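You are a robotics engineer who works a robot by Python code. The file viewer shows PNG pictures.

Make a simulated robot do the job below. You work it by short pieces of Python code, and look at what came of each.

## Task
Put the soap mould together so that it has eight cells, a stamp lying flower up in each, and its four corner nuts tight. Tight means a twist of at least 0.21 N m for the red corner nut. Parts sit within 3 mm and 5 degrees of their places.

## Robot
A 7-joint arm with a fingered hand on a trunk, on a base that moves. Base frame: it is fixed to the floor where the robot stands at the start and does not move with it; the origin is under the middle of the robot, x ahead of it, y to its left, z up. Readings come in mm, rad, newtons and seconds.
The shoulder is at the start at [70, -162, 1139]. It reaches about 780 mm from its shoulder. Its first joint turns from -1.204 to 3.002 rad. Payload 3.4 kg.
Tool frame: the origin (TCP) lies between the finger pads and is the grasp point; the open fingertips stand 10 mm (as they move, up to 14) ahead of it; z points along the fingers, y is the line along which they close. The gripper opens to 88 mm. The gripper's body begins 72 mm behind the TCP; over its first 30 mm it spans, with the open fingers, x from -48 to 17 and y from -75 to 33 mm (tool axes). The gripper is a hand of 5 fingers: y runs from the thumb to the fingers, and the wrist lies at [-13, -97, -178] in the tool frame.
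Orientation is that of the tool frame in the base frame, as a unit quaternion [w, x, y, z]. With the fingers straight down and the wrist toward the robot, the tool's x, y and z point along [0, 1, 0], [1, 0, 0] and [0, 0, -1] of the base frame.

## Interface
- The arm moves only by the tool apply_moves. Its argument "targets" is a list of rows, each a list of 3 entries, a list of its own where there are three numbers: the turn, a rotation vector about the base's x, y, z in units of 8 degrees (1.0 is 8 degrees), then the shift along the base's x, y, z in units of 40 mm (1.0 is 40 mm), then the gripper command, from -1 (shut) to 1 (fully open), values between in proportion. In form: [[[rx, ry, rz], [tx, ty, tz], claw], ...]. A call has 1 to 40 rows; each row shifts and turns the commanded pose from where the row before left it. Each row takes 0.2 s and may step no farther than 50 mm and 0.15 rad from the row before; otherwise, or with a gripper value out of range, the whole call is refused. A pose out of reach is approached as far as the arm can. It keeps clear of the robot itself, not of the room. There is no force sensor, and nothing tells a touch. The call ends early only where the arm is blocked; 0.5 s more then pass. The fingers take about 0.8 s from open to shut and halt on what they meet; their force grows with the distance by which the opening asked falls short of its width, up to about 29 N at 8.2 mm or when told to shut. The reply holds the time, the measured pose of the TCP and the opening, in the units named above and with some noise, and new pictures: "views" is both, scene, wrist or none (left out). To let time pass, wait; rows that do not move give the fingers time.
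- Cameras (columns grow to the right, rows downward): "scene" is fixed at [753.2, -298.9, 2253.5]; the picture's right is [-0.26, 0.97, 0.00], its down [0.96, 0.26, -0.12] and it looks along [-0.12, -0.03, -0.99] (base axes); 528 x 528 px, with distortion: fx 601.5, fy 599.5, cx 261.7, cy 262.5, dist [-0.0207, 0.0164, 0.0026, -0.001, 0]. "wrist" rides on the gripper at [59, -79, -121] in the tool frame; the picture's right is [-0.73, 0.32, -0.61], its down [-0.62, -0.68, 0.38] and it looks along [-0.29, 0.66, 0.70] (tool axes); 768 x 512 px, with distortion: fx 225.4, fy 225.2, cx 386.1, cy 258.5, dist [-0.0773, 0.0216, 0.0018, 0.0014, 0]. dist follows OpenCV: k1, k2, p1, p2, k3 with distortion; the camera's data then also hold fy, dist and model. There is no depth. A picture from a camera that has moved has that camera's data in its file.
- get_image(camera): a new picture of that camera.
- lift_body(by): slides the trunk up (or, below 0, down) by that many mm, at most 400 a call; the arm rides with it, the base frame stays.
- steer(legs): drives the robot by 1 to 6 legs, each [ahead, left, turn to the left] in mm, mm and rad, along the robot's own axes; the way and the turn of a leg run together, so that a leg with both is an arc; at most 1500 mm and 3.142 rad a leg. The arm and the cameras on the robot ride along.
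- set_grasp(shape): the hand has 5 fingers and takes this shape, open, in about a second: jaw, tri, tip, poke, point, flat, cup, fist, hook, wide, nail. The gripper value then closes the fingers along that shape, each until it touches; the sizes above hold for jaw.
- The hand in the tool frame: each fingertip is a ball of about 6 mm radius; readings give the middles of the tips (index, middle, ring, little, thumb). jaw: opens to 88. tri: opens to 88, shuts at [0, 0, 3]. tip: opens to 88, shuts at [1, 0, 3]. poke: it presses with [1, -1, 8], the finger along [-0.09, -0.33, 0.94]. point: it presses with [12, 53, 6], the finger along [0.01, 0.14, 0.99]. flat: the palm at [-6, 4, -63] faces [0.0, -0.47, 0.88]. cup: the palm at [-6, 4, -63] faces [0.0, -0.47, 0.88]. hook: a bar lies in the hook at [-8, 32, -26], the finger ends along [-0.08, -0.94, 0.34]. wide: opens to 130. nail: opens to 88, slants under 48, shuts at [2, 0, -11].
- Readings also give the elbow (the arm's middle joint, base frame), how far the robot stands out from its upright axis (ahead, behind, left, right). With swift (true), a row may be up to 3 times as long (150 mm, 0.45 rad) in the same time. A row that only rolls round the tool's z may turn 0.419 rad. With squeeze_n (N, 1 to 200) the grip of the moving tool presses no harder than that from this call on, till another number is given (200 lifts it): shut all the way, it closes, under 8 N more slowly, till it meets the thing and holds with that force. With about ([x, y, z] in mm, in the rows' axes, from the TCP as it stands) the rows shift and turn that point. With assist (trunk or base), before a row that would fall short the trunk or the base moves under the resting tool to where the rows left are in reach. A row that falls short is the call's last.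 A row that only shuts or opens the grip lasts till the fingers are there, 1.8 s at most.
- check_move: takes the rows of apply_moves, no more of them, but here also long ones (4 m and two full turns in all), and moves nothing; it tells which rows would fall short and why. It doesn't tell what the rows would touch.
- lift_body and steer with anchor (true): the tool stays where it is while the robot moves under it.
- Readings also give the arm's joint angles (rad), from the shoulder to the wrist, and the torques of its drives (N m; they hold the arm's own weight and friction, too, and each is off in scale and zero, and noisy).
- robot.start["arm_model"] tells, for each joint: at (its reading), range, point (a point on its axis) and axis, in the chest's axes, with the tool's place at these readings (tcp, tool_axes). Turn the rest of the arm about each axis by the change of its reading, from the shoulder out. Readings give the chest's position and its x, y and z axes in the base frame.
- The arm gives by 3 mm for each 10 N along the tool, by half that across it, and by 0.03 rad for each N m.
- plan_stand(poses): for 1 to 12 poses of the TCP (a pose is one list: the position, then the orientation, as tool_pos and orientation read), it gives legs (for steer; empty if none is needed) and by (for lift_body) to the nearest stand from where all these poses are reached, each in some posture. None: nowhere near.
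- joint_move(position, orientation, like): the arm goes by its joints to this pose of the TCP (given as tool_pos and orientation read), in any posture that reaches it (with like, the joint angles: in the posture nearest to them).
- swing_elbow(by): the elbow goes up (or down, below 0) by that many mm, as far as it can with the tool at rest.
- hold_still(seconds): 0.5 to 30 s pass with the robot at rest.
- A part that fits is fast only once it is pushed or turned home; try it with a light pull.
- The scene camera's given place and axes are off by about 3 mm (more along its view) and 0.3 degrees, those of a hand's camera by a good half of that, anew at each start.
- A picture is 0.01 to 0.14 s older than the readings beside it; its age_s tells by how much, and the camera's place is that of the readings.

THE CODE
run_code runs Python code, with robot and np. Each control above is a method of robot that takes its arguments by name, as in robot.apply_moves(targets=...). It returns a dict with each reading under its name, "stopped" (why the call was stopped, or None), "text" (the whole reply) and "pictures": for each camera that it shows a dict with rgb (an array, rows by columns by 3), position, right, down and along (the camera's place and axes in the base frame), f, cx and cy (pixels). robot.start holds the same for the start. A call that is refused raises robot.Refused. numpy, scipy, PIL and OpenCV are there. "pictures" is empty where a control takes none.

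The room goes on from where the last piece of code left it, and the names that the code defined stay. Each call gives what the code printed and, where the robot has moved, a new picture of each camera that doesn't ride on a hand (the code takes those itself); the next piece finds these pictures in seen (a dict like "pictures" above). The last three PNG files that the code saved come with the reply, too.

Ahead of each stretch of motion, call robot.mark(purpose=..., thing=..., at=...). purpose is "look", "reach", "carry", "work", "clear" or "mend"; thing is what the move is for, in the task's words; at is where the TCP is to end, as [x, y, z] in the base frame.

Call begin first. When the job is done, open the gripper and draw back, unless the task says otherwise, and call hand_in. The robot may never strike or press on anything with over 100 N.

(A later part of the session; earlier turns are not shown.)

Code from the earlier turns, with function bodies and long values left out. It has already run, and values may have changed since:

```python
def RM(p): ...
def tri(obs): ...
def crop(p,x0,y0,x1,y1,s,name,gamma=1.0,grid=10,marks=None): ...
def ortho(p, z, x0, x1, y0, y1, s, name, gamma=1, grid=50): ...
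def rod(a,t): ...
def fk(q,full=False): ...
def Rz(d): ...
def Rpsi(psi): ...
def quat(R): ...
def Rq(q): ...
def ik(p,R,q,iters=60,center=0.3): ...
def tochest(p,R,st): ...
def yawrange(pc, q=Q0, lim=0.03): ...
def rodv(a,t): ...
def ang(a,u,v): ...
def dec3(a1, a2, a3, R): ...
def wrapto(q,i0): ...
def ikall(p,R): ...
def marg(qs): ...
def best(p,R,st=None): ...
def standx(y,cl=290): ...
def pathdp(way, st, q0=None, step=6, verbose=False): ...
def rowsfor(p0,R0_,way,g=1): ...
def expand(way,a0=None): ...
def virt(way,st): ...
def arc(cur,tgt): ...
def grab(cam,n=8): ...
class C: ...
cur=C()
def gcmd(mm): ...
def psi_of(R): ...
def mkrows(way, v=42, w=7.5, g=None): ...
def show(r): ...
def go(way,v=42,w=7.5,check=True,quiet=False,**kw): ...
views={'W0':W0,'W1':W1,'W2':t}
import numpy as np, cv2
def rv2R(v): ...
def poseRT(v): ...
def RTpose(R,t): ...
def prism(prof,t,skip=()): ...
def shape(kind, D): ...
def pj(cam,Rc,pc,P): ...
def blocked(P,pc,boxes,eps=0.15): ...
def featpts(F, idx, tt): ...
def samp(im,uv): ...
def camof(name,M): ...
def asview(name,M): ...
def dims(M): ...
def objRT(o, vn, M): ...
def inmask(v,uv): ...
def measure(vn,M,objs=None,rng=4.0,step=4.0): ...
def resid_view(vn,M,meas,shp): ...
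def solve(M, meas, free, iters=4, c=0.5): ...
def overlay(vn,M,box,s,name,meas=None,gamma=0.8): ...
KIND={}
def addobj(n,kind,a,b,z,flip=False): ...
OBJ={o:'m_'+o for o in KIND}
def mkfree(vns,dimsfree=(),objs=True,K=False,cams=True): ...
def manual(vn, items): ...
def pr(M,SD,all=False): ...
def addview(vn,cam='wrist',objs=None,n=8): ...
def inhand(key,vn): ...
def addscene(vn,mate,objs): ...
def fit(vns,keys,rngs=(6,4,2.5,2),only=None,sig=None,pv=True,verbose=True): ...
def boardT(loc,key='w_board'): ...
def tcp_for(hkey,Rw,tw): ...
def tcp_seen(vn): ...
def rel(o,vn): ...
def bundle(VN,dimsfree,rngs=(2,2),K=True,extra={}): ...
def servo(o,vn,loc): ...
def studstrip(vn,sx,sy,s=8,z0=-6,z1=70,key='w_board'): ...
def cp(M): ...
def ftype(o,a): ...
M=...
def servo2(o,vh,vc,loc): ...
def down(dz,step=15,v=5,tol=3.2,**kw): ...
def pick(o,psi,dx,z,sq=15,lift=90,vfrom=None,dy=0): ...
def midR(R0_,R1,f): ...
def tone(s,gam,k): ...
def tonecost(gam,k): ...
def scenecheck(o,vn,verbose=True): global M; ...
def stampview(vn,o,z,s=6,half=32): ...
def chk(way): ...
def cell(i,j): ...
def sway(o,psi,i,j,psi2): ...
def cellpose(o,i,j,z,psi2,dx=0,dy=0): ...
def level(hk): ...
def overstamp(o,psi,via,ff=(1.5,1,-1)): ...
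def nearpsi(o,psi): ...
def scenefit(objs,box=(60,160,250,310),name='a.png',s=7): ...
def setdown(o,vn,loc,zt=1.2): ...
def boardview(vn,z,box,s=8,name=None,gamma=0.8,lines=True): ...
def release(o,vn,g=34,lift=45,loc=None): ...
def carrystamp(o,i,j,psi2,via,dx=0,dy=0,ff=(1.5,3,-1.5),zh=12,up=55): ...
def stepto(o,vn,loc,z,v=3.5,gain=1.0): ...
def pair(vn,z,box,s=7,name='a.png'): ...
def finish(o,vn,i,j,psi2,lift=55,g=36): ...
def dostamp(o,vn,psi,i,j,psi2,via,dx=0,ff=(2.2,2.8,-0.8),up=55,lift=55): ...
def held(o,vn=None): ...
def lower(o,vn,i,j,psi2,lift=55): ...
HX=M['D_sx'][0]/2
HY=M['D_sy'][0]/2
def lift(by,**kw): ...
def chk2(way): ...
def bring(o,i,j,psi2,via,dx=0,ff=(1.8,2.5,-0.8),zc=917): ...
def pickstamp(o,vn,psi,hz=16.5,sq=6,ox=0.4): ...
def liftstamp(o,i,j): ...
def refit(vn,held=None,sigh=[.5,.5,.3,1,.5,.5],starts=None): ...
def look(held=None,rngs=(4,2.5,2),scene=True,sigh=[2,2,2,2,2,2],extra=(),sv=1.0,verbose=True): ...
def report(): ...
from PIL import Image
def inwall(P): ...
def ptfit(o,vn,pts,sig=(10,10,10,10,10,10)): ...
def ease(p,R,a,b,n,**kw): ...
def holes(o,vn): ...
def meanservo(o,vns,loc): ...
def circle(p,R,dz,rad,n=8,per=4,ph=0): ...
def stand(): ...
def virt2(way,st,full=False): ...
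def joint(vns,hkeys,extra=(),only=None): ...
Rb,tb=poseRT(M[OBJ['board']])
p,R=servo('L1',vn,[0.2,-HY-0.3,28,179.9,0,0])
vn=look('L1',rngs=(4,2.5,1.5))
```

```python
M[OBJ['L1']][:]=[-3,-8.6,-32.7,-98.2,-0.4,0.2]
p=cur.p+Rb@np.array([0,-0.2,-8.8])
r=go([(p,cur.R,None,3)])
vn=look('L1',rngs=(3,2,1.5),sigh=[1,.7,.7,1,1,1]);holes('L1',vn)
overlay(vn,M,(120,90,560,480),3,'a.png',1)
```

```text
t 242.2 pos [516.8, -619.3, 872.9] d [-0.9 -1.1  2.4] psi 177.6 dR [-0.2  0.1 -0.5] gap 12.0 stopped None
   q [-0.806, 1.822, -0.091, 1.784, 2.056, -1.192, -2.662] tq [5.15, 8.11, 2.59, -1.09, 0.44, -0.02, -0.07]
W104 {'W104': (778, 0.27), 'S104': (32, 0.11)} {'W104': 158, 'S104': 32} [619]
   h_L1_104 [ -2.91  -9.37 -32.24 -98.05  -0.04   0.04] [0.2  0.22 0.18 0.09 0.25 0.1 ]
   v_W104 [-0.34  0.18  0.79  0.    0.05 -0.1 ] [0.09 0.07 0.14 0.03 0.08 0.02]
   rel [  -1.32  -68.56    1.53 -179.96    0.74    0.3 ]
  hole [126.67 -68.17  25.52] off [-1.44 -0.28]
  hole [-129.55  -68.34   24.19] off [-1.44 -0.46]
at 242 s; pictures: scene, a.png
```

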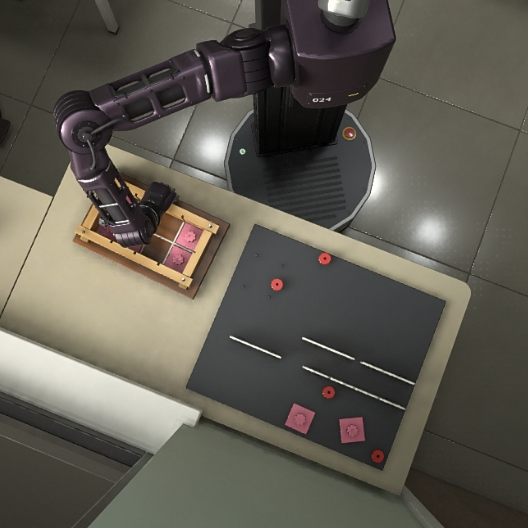

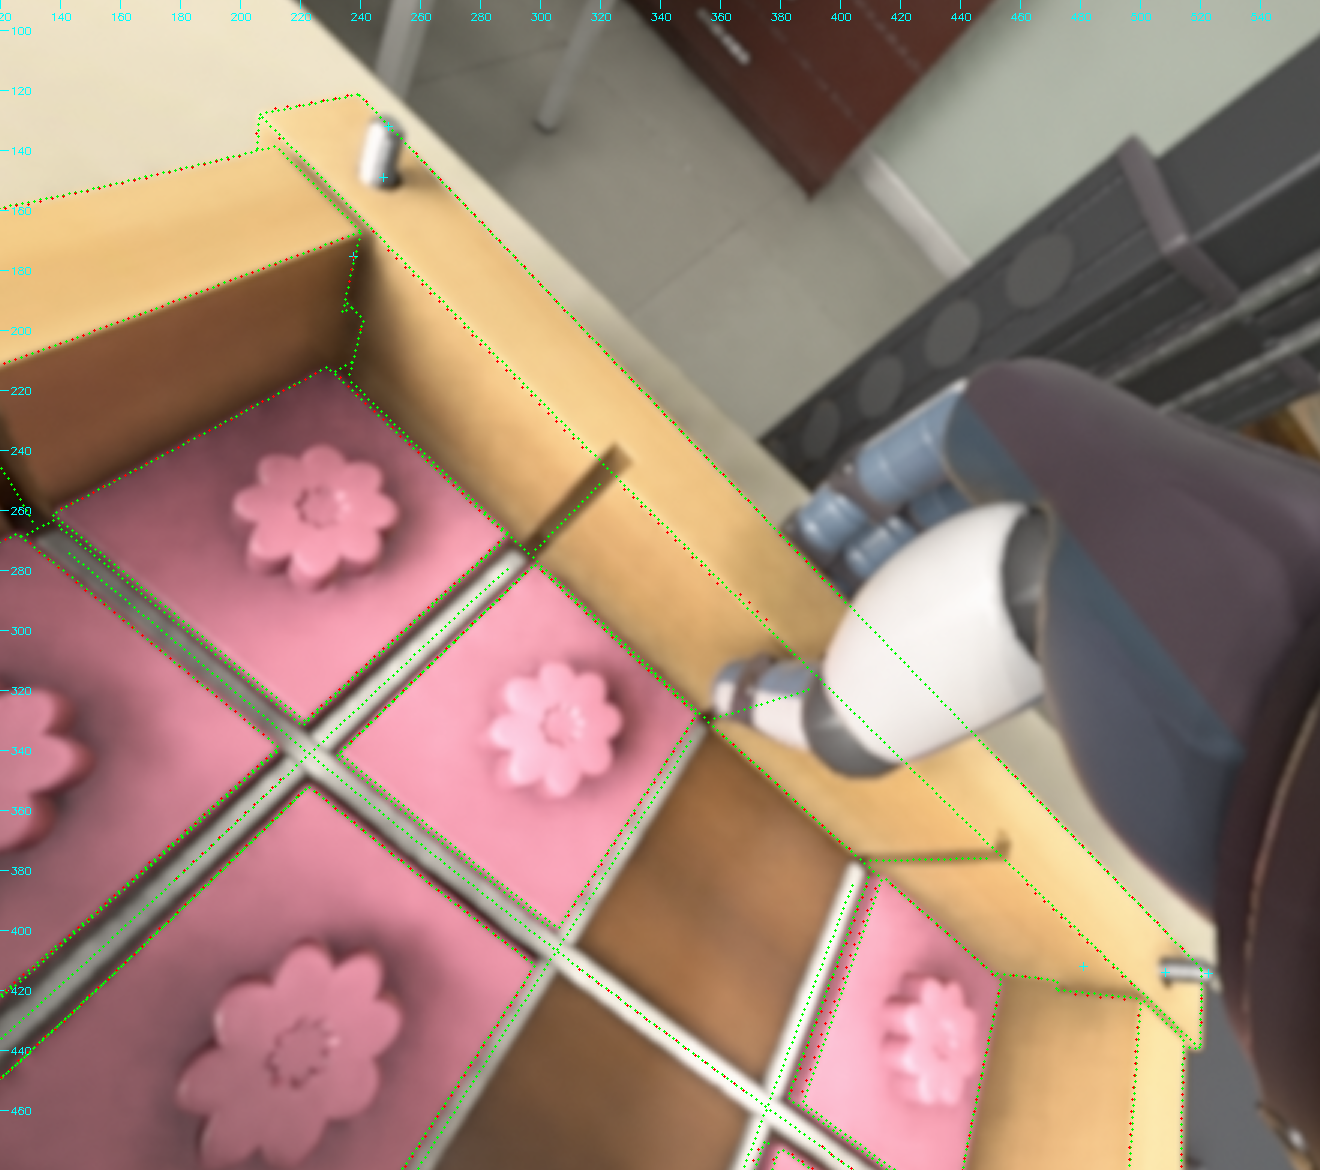

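```python
go([(cur.p+Rb@np.array([0.9,0,-0.6]),cur.R,None,1)])
robot.mark(purpose='clear',thing='long wall',at=[float(x) for x in cur.p+[0,0,70]])
r=ease(cur.p,cur.R,10,36,6)
M['b_L1']=np.array([-0.4,-HY-0.4,1.1,180,0,0.]);OBJ['L1']='b_L1'
vn=look(None,rngs=(3,2,1.5),extra=[('L1',[1,1,1,.5,.3,.5]),('board',[1,1,0,.5,0,0])])
```

```text
t 242.8 pos [516.8, -619.3, 872.6] d [-0.7 -0.2  2.7] psi 177.6 dR [-0.2  0.1 -0.5] gap 12.0 stopped None
   q [-0.812, 1.82, -0.087, 1.78, 2.054, -1.194, -2.665] tq [4.15, 7.33, 2.58, -1.05, 0.23, 0.31, -0.1]
t 244.9 pos [517.1, -619.7, 871.4] d [-0.4 -0.6  1.5] psi 177.6 dR [-0.2  0.1 -0.5] gap 35.1 stopped None
   q [-0.82, 1.82, -0.08, 1.778, 2.054, -1.19, -2.665] tq [4.15, 8.35, 2.13, -0.9, 0.28, -0.3, 0.02]
W105 {'W105': (767, 0.29), 'S105': (83, 0.24)} {'W105': 0, 'S105': 0} [626, 628]
   v_W105 [-2.08  0.32 -0.18  0.01  0.07 -0.08] [0.19 0.37 0.14 0.03 0.08 0.07]
   b_L1 [ -2.22 -66.92   3.09 179.9    0.42   0.1 ] [0.32 0.29 0.26 0.11 0.25 0.14]
   w_board2 [ 585.11 -625.07  839.79 -100.44    0.      0.  ] [0.16 0.37 0.   0.07 0.   0.  ]
at 245 s; pictures: scene
```

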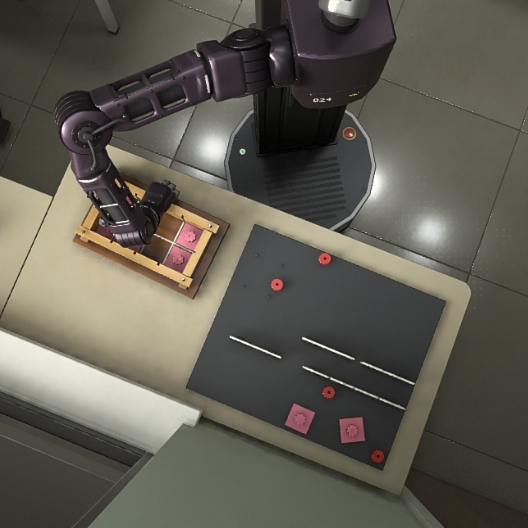

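```python
M['w_board2'][:]=[587.0,-625.43,839.79,-100.46,0,0];M['b_L1'][:]=[-0.4,-HY-0.4,1.1,180,0,0.]
sn=scenefit(['L1','L2','A','B'])
print(views['W73']['tips'],views['W74']['tips'],views['W68']['tips'])
im=np.vstack([crop(views['W73'],300,200,560,400,4,None),crop(views['W68'],300,200,560,400,4,None)]);Image.fromarray(im).save('b.png')
```

```text
{'S106': (174, 0.13)}
   b_L1 [ -2.25 -66.35   1.1  179.85   0.     0.  ] [0.62 0.2  0.13]
   b_L2 [-0.16 70.7   1.43 -0.35 -0.24 -0.69] [0.56 0.23 0.13]
   b_A [-128.87    0.23    1.14   89.96    0.      0.  ] [0.53 2.   0.22]
   b_B [128.44   0.08   1.16 -89.55   0.     0.  ] [0.84 2.   1.17]
   w_board2 [ 584.69 -625.16  839.79 -100.4     0.      0.  ] [0.16 0.51 0.08]
[[  0.2  14.5   2.8]
 [ -6.8  -2.5 -44.8]
 [-21.   -4.8 -51.1]
 [-29.5  -6.  -56.1]
 [  0.9 -20.3   2.5]] [[  0.5  23.8   2.6]
 [ -6.6  -2.2 -40. ]
 [-21.2  -6.  -47. ]
 [-30.5  -6.6 -52. ]
 [ -0.4 -24.4   3.3]] [[ -0.6  25.7   4. ]
 [ -8.   -4.2 -40. ]
 [-20.9  -5.7 -47. ]
 [-29.5  -6.8 -52.1]
 [ -0.7 -26.3   2.3]]
at 245 s; pictures: a.png, b.png
```

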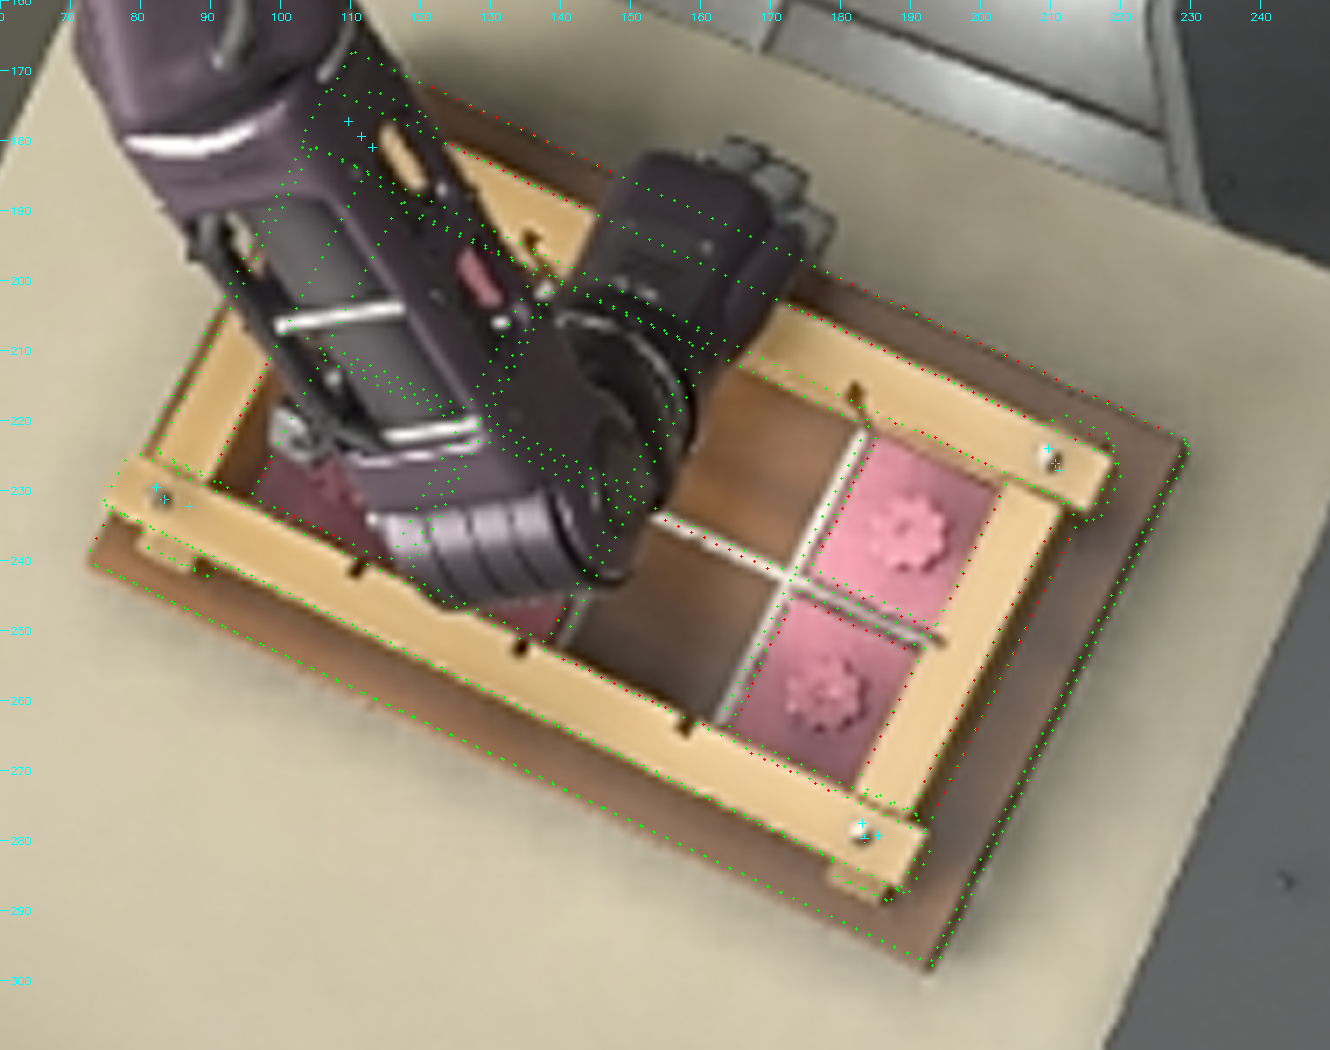

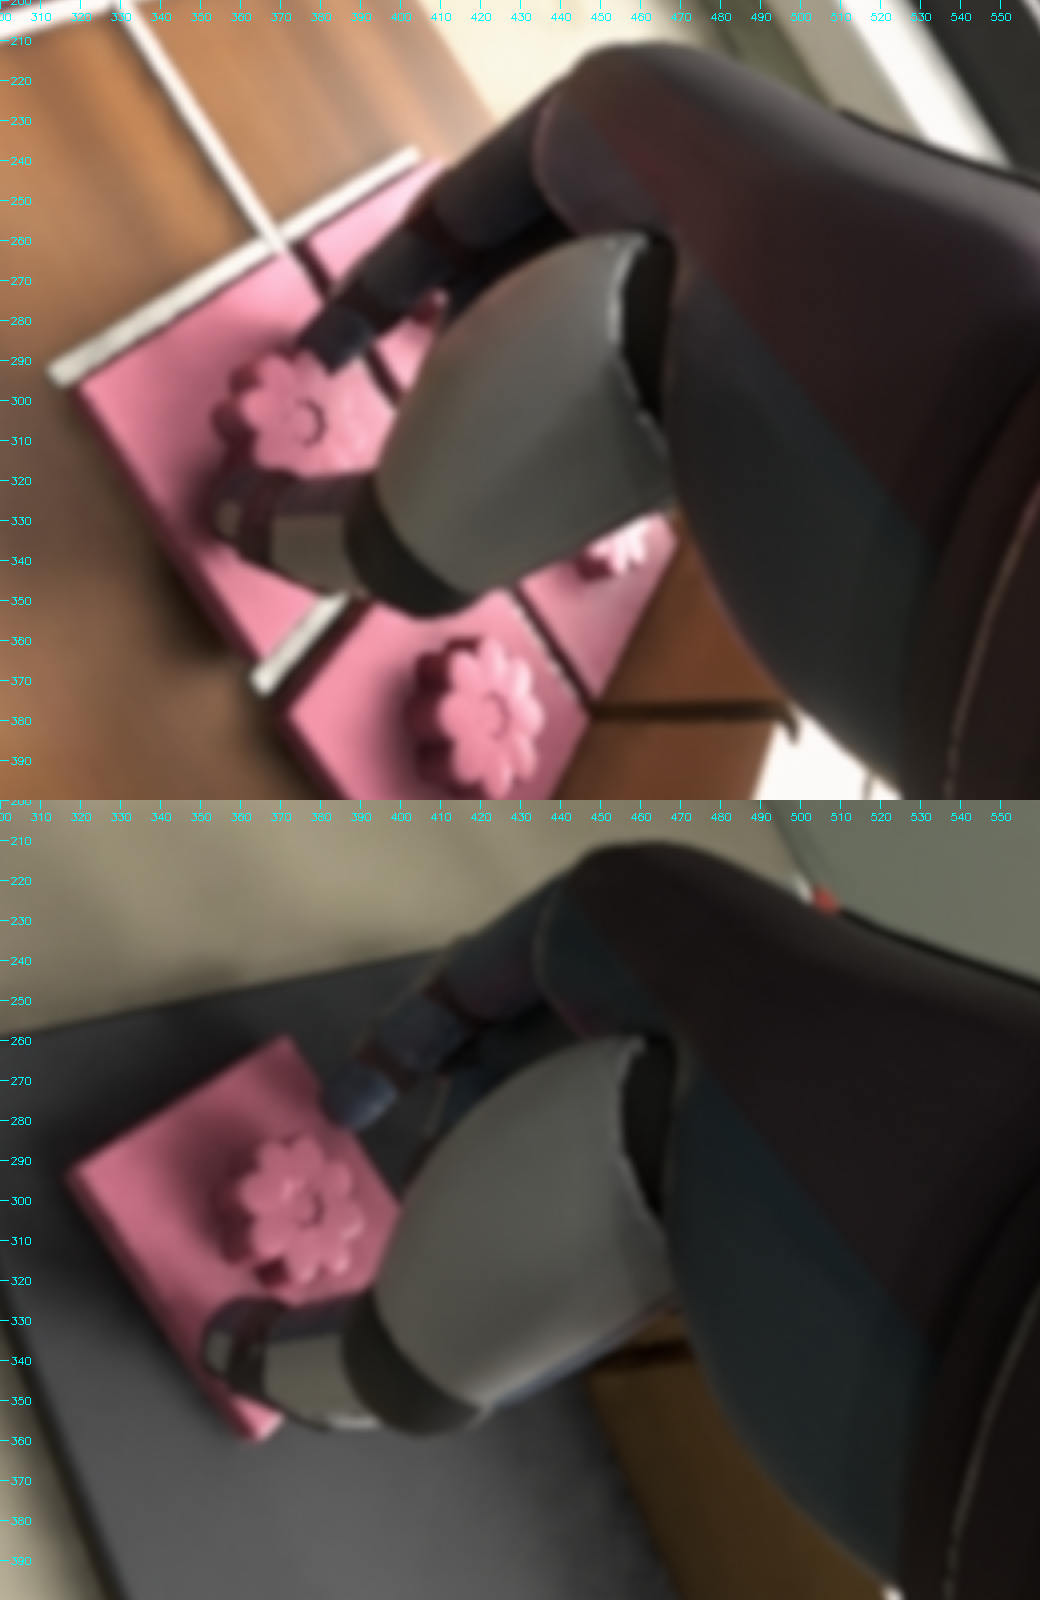

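```python
a=crop(views['S104'],60,160,240,310,5,None,grid=0);b=crop(views['S106'],60,160,240,310,5,None,grid=0)
d=np.clip(128+3*(b.astype(int)-a.astype(int)),0,255).astype(np.uint8)
Image.fromarray(np.hstack([b,d])).save('a.png')
a=crop(views['W104'],100,90,560,480,2,None,grid=0);b=crop(views['W105'],100,90,560,480,2,None,grid=0)
Image.fromarray(np.hstack([a,b])).save('b.png')
```

```text
at 245 s; pictures: a.png, b.png
```

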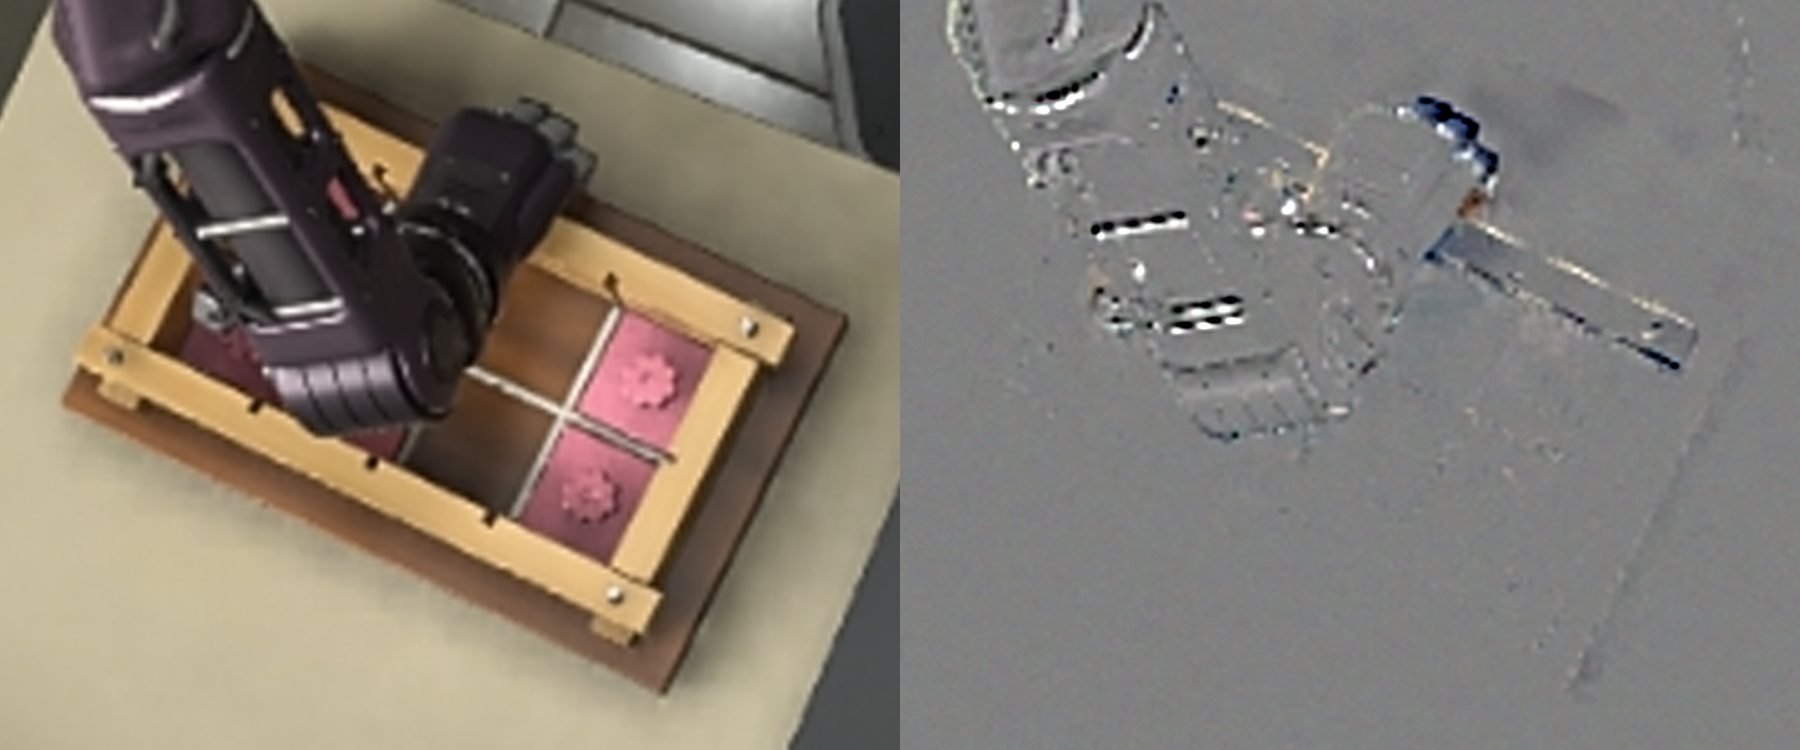

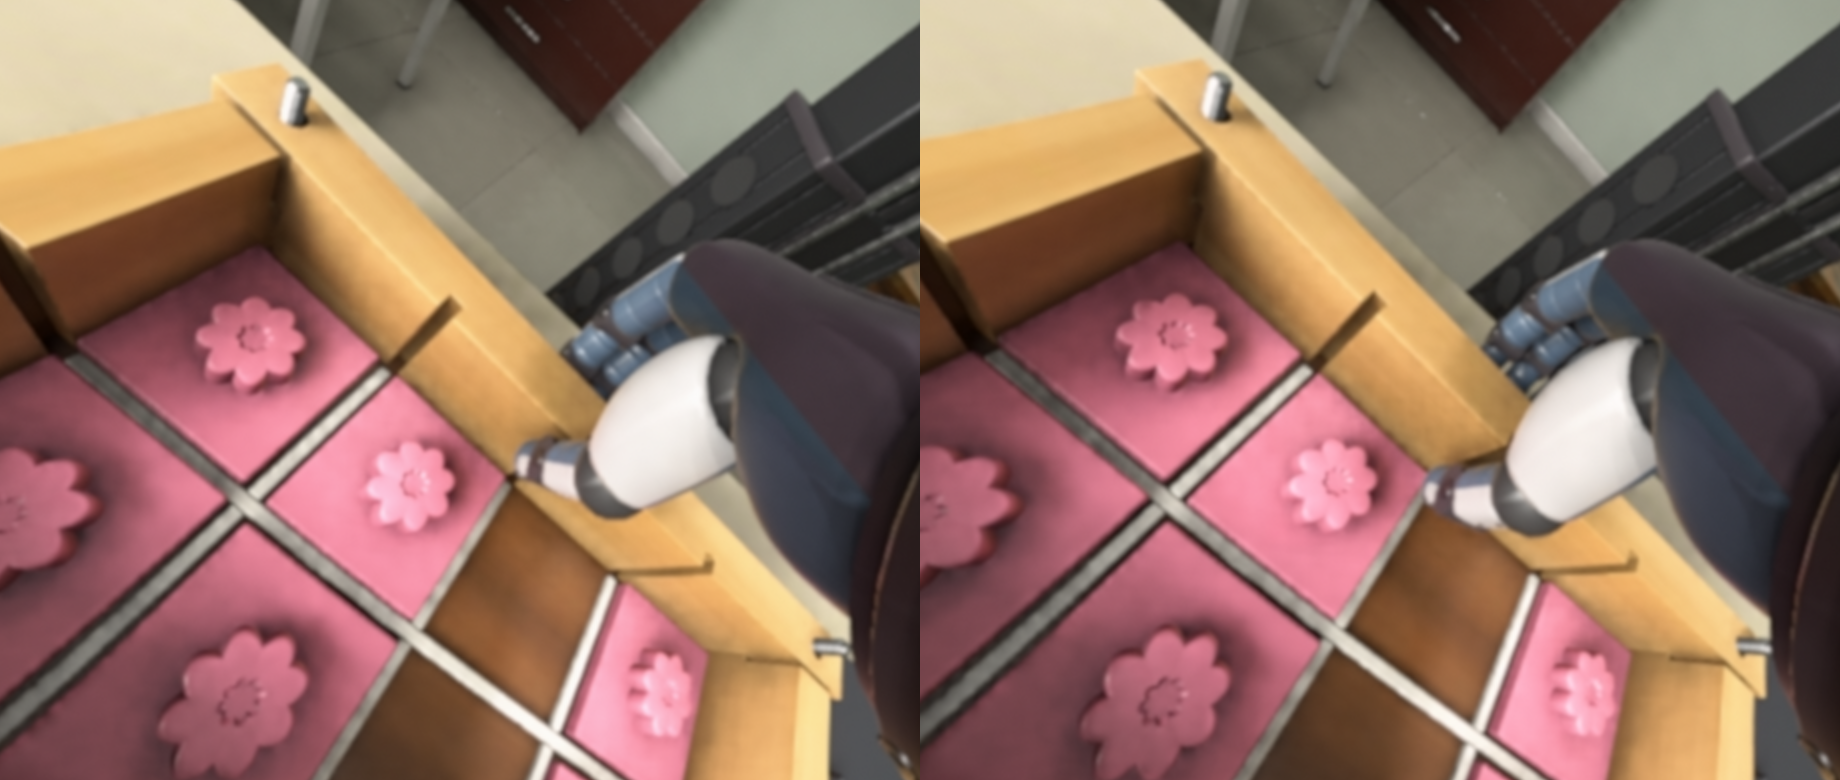

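```python
M['w_board2'][:]=[587.0,-625.43,839.79,-100.46,0,0];M['b_L1'][:]=[-0.6,-HY-0.4,1.1,180,0,0.]
M['b_L2'][:]=[-0.15,68.3,1.3,-0.2,0,-0.3];M['b_A'][:]=[-128.75,0.23,1.14,90.07,0,0];M['b_B'][:]=[128.37,0.08,1.16,-89.7,0,0]
M['v_W105'][:]=0
BO=lambda: [o for o in OBJ if OBJ[o][0] in 'bw']
me=fit(['W105','S105'],['b_L1'],rngs=(3,2,1.5),only=BO(),sig={'b_L1':[.5,.5,.4,.2,.3,.2]})
def boardfit(vns,sig=[3,3,0,2,0,0],rngs=(2,1.5,1.2)):
    return fit(vns,[OBJ['board']],rngs=rngs,only=BO(),sig={OBJ['board']:sig})
me=boardfit(['S106'])
print(M['w_board2'])
c1=cell(-30,30);c2=cell(-30,-30);print(c1,c2)
studs={k:boardT([sx*HX,sy*HY,48.3,0,0,0],'w_board2')[1] for k,(sx,sy) in dict(FL=(-1,1),FR=(1,1),NL=(-1,-1),NR=(1,-1)).items()};print(studs)
def rng_psi(p,st,thr=0.1,lo=-180,hi=360,step=10):
    ok=[a for a in range(-180,180,step) if best(p,Rpsi(a),st)[0]>thr]
    return ''.join('#' if a in ok else '.' for a in range(-180,180,step))
for st in [stand(),(175,-200,40,1229),(175,-200,25,1229),(175,-200,10,1229),(175,-200,-10,1229),(170,-260,20,1229)]:
    print(np.round(st))
    for nm,p in [('c1',c1+[0,0,17]),('S7',(914,-174,845)),('S8',(907,-53,845)),('N4',(948,16,838))]+[(k,v+[0,0,12]) for k,v in studs.items()]:
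        print('  %3s'%nm,rng_psi(p,st))
```

```text
{'W105': (787, 0.29), 'S105': (215, 0.22)}
   b_L1 [ -1.25 -68.51   1.25 180.01   0.13   0.2 ] [0.21 0.18 0.16 0.07 0.2  0.09]
   v_W105 [-0.27  0.02 -0.23  0.    0.02 -0.1 ] [0.08 0.06 0.12 0.03 0.07 0.02]
    W105 {'L1': 166}
    S105 {'L1': 33}
{'S106': (222, 0.21)}
   w_board2 [ 586.89 -625.29  839.79 -100.67    0.      0.  ] [0.09 0.09 0.   0.06 0.   0.  ]
    S106 {'board': 51}
[ 586.8908565  -625.28823303  839.79       -100.67258145    0.            0.        ]
[ 621.92779363 -601.36307814  839.79      ] [ 562.96570161 -590.2512959   839.79      ]
{'FL': array([ 677.32623629, -511.96812289,  888.09      ]), 'FR': array([ 629.87590735, -763.75227415,  888.09      ]), 'NL': array([ 543.90580565, -486.82419191,  888.09      ]), 'NR': array([ 496.45547671, -738.60834317,  888.09      ])}
[ 158. -338.   25. 1227.]
   c1 ############################....####
   S7 ....................................
   S8 ....................................
   N4 ....................................
   FL ############################........
   FR #######################............#
   NL ####..................##############
   NR ####################################
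[ 175 -200   40 1229]
   c1 #######################...........##
   S7 ..............##########............
   S8 .................######.............
   N4 ....................................
   FL #########################.........##
   FR ....##############..................
   NL ###########.....####################
   NR ###################...............##
[ 175 -200   25 1229]
   c1 ########################..........##
   S7 .................####...............
   S8 ....................................
   N4 ....................................
   FL ##########################.........#
   FR ....###############.................
   NL ###########......###################
   NR #####################............###
[ 175 -200   10 1229]
   c1 ########################...........#
   S7 ....................................
   S8 ....................................
   N4 ....................................
   FL #########################...........
   FR ....################................
   NL #######......#..####################
   NR #####################............###
[ 175 -200  -10 1229]
   c1 ..######################............
   S7 ....................................
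   S8 ....................................
   N4 ....................................
   FL ...######################...........
   FR ......##############................
   NL ...........################.....##..
   NR ######################.............#
[ 170 -260   20 1229]
   c1 ##########################.......###
   S7 ....................................
   S8 ....................................
   N4 ....................................
   FL ###########################........#
   FR ..###################...............
   NL #######.............################
   NR #######################........#####
at 245 s; pictures: none, as the robot has not moved
```

```python
M['w_board2'][:]=[587.0,-625.43,839.79,-100.46,0,0]
shp={kk:shape(kk,dims(M))[1] for kk in set(KIND.values())}
for sn in ['S104','S106','W104','W105']:
    me=measure(sn,M,rng=1.5,objs=BO())
    print(sn,{o:(len(a),round(float(np.median(np.abs(resid_view(sn,M,{o:a},shp)))),2)) for o,a in me.items()})
overlay('S106',M,(60,160,240,310),8,'a.png',1)
overlay('W105',M,(60,90,560,512),3,'b.png',1)
```

```text
S104 {'A': (61, 0.08), 'B': (9, 0.06), 'L1': (32, 0.08), 'L2': (17, 0.13), 'S1': (2, 0.22), 'S2': (22, 0.24), 'S4': (18, 0.26), 'S6': (2, 0.32), 'board': (50, 0.9)}
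S106 {'A': (59, 0.09), 'B': (8, 0.05), 'L1': (33, 0.09), 'L2': (17, 0.13), 'S1': (3, 0.16), 'S2': (22, 0.24), 'S4': (17, 0.24), 'S6': (2, 0.32), 'board': (51, 0.9)}
W104 {'A': (41, 0.42), 'B': (107, 0.21), 'L1': (158, 0.15), 'L2': (11, 0.22), 'S1': (108, 0.16), 'S2': (68, 0.37), 'S3': (58, 0.1), 'S4': (26, 0.46), 'S5': (64, 0.11), 'S6': (97, 0.21), 'board': (41, 0.18)}
W105 {'A': (42, 0.36), 'B': (112, 0.31), 'L1': (163, 0.21), 'L2': (11, 0.03), 'S1': (106, 0.16), 'S2': (68, 0.33), 'S3': (58, 0.07), 'S4': (25, 0.27), 'S5': (67, 0.15), 'S6': (96, 0.22), 'board': (37, 0.16)}
at 245 s; pictures: a.png, b.png
```

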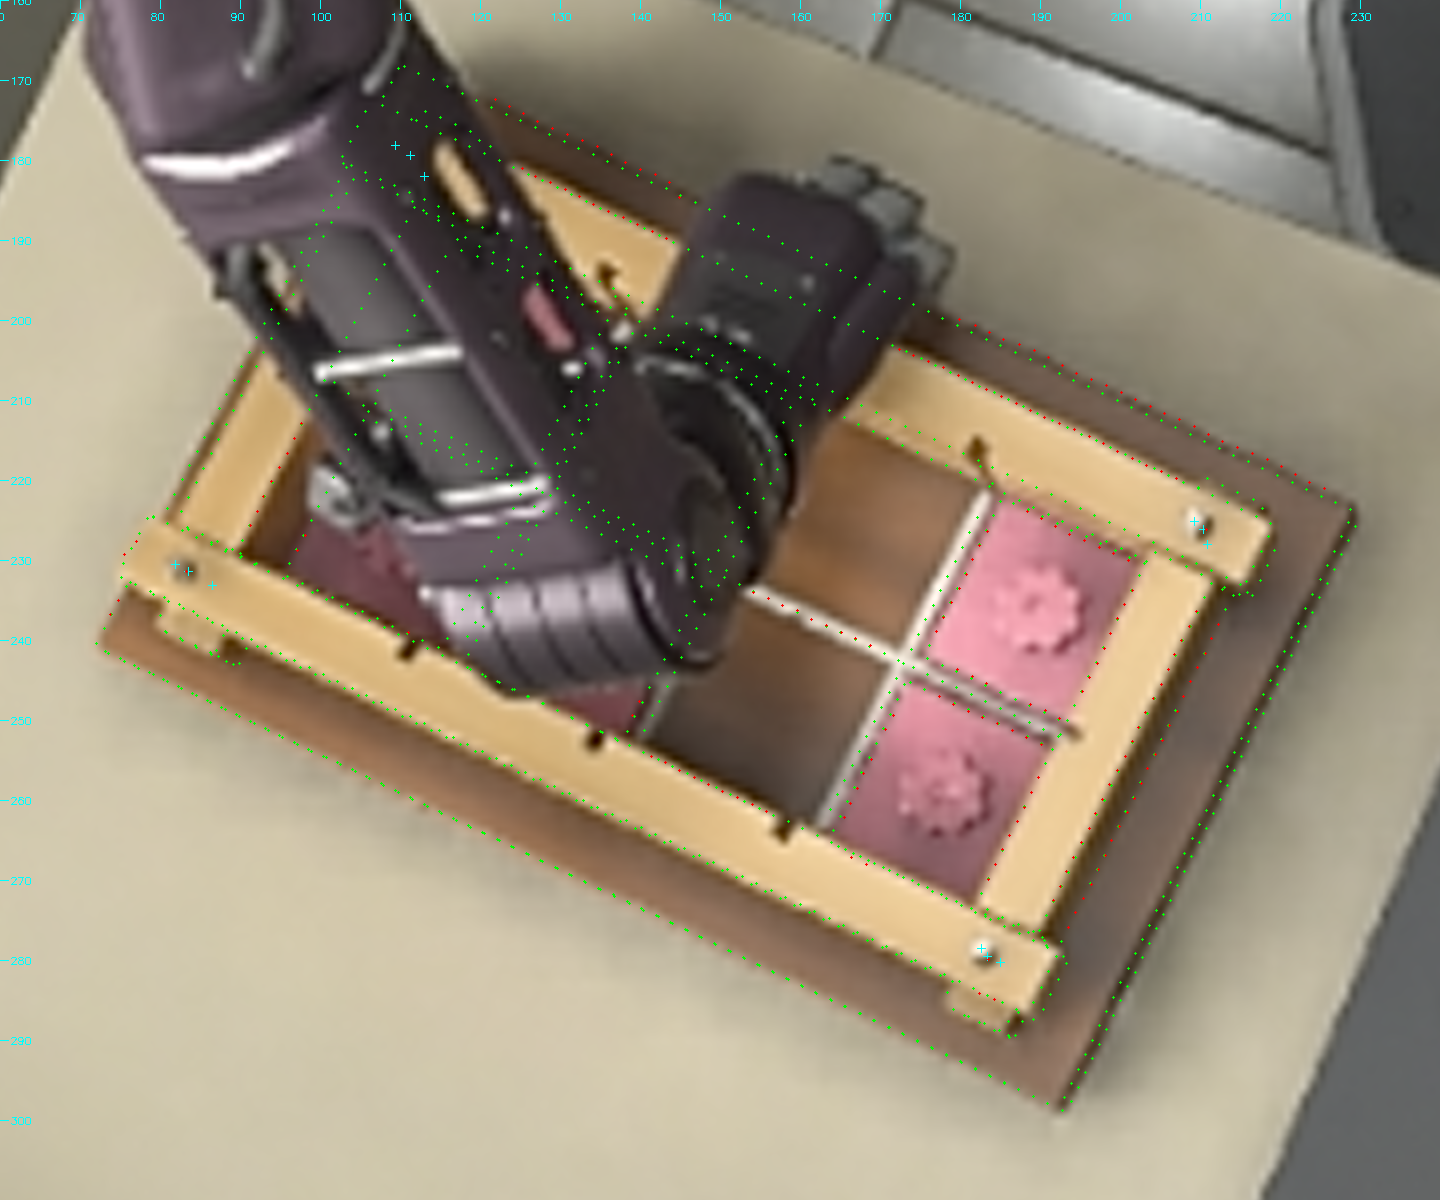

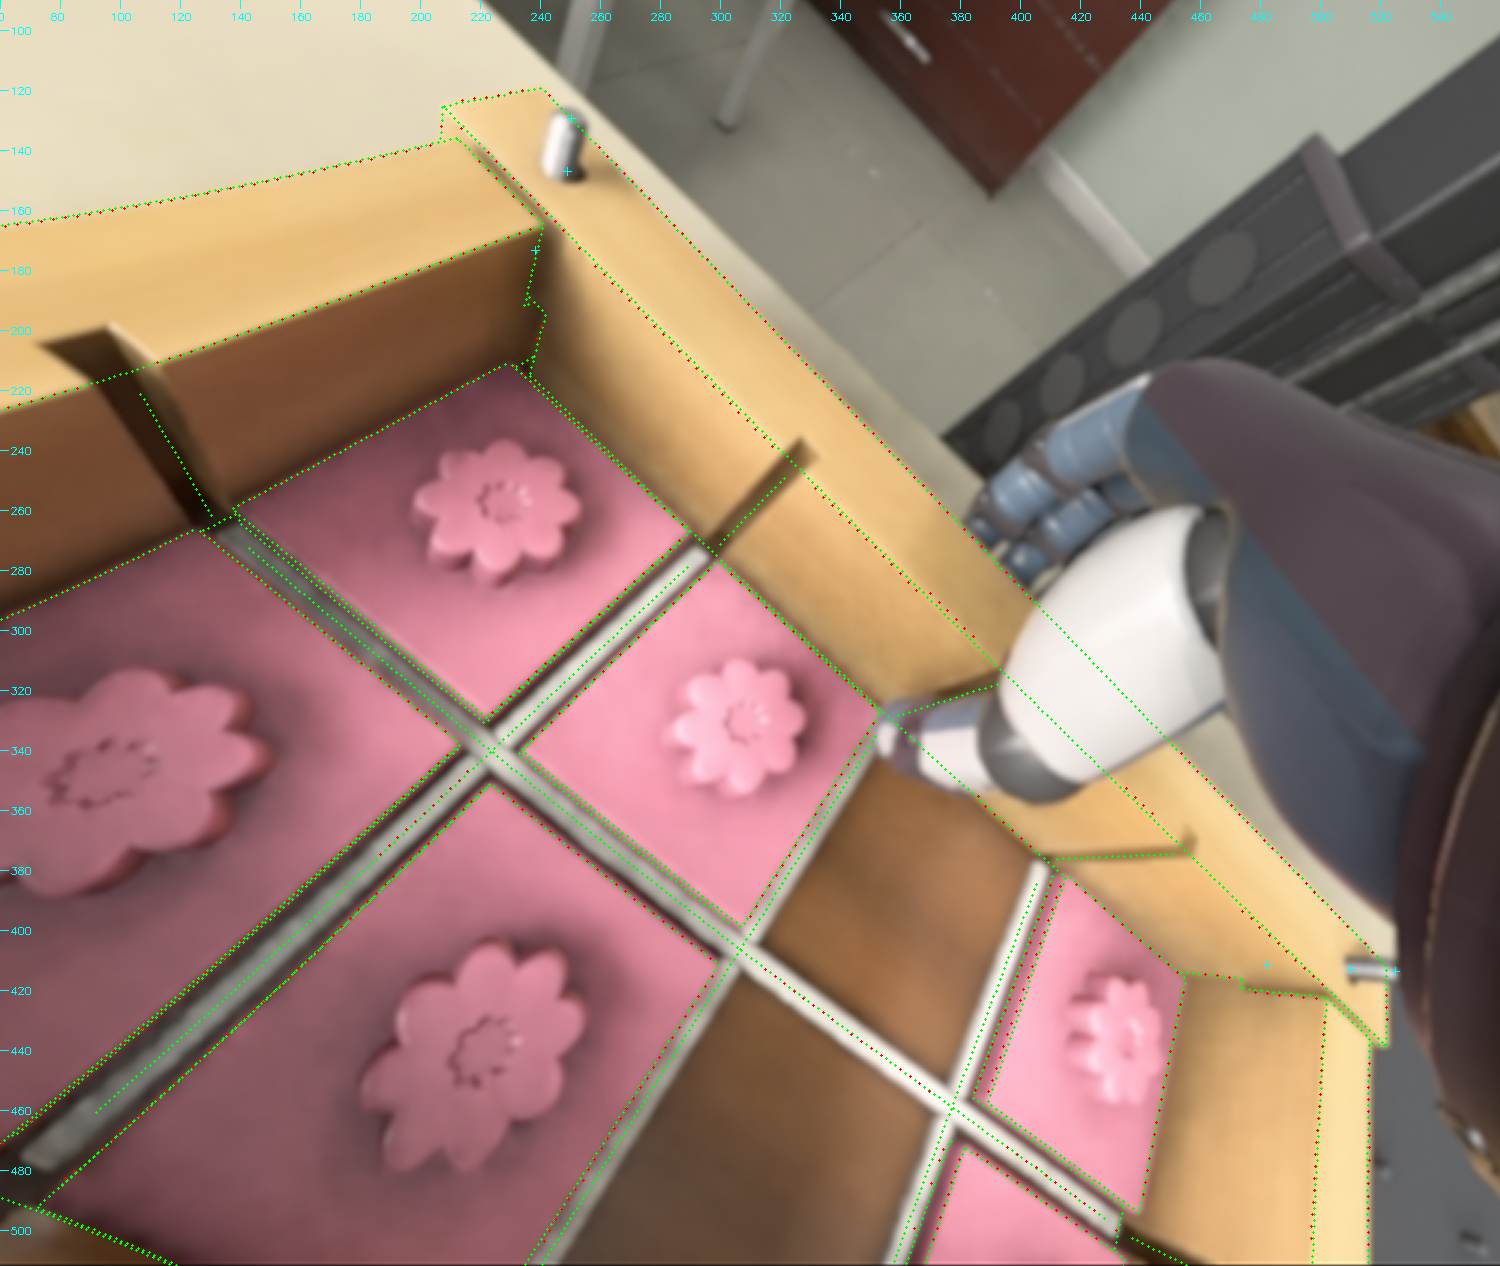

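```python
a=crop(views['S95'],60,160,240,310,5,None,grid=0);b=crop(views['S106'],60,160,240,310,5,None,grid=0)
d=np.clip(128+3*(b.astype(int)-a.astype(int)),0,255).astype(np.uint8)
Image.fromarray(np.hstack([a,d])).save('a.png')
for sn in ['S84','S86','S94','S95','S96','S97','S98','S102']:
    me=measure(sn,M,rng=1.5,objs=['board'])
    r_=resid_view(sn,M,me,shp);print(sn,len(r_),np.percentile(r_,[10,30,50,70,90]).round(2))
```

```text
S84 76 [-0.2  -0.11 -0.06  0.    0.48]
S86 57 [-0.23 -0.11 -0.08 -0.04  0.05]
S94 58 [-0.18 -0.1  -0.07 -0.02  0.07]
S95 77 [-0.22 -0.12 -0.06  0.01  0.87]
S96 59 [-0.2  -0.14 -0.08 -0.02  0.1 ]
S97 16 [-0.2  -0.14 -0.1  -0.01  1.01]
S98 18 [-0.32 -0.15 -0.13 -0.07  0.9 ]
S102 51 [-0.24 -0.16 -0.09 -0.01  0.95]
at 245 s; pictures: a.png
```

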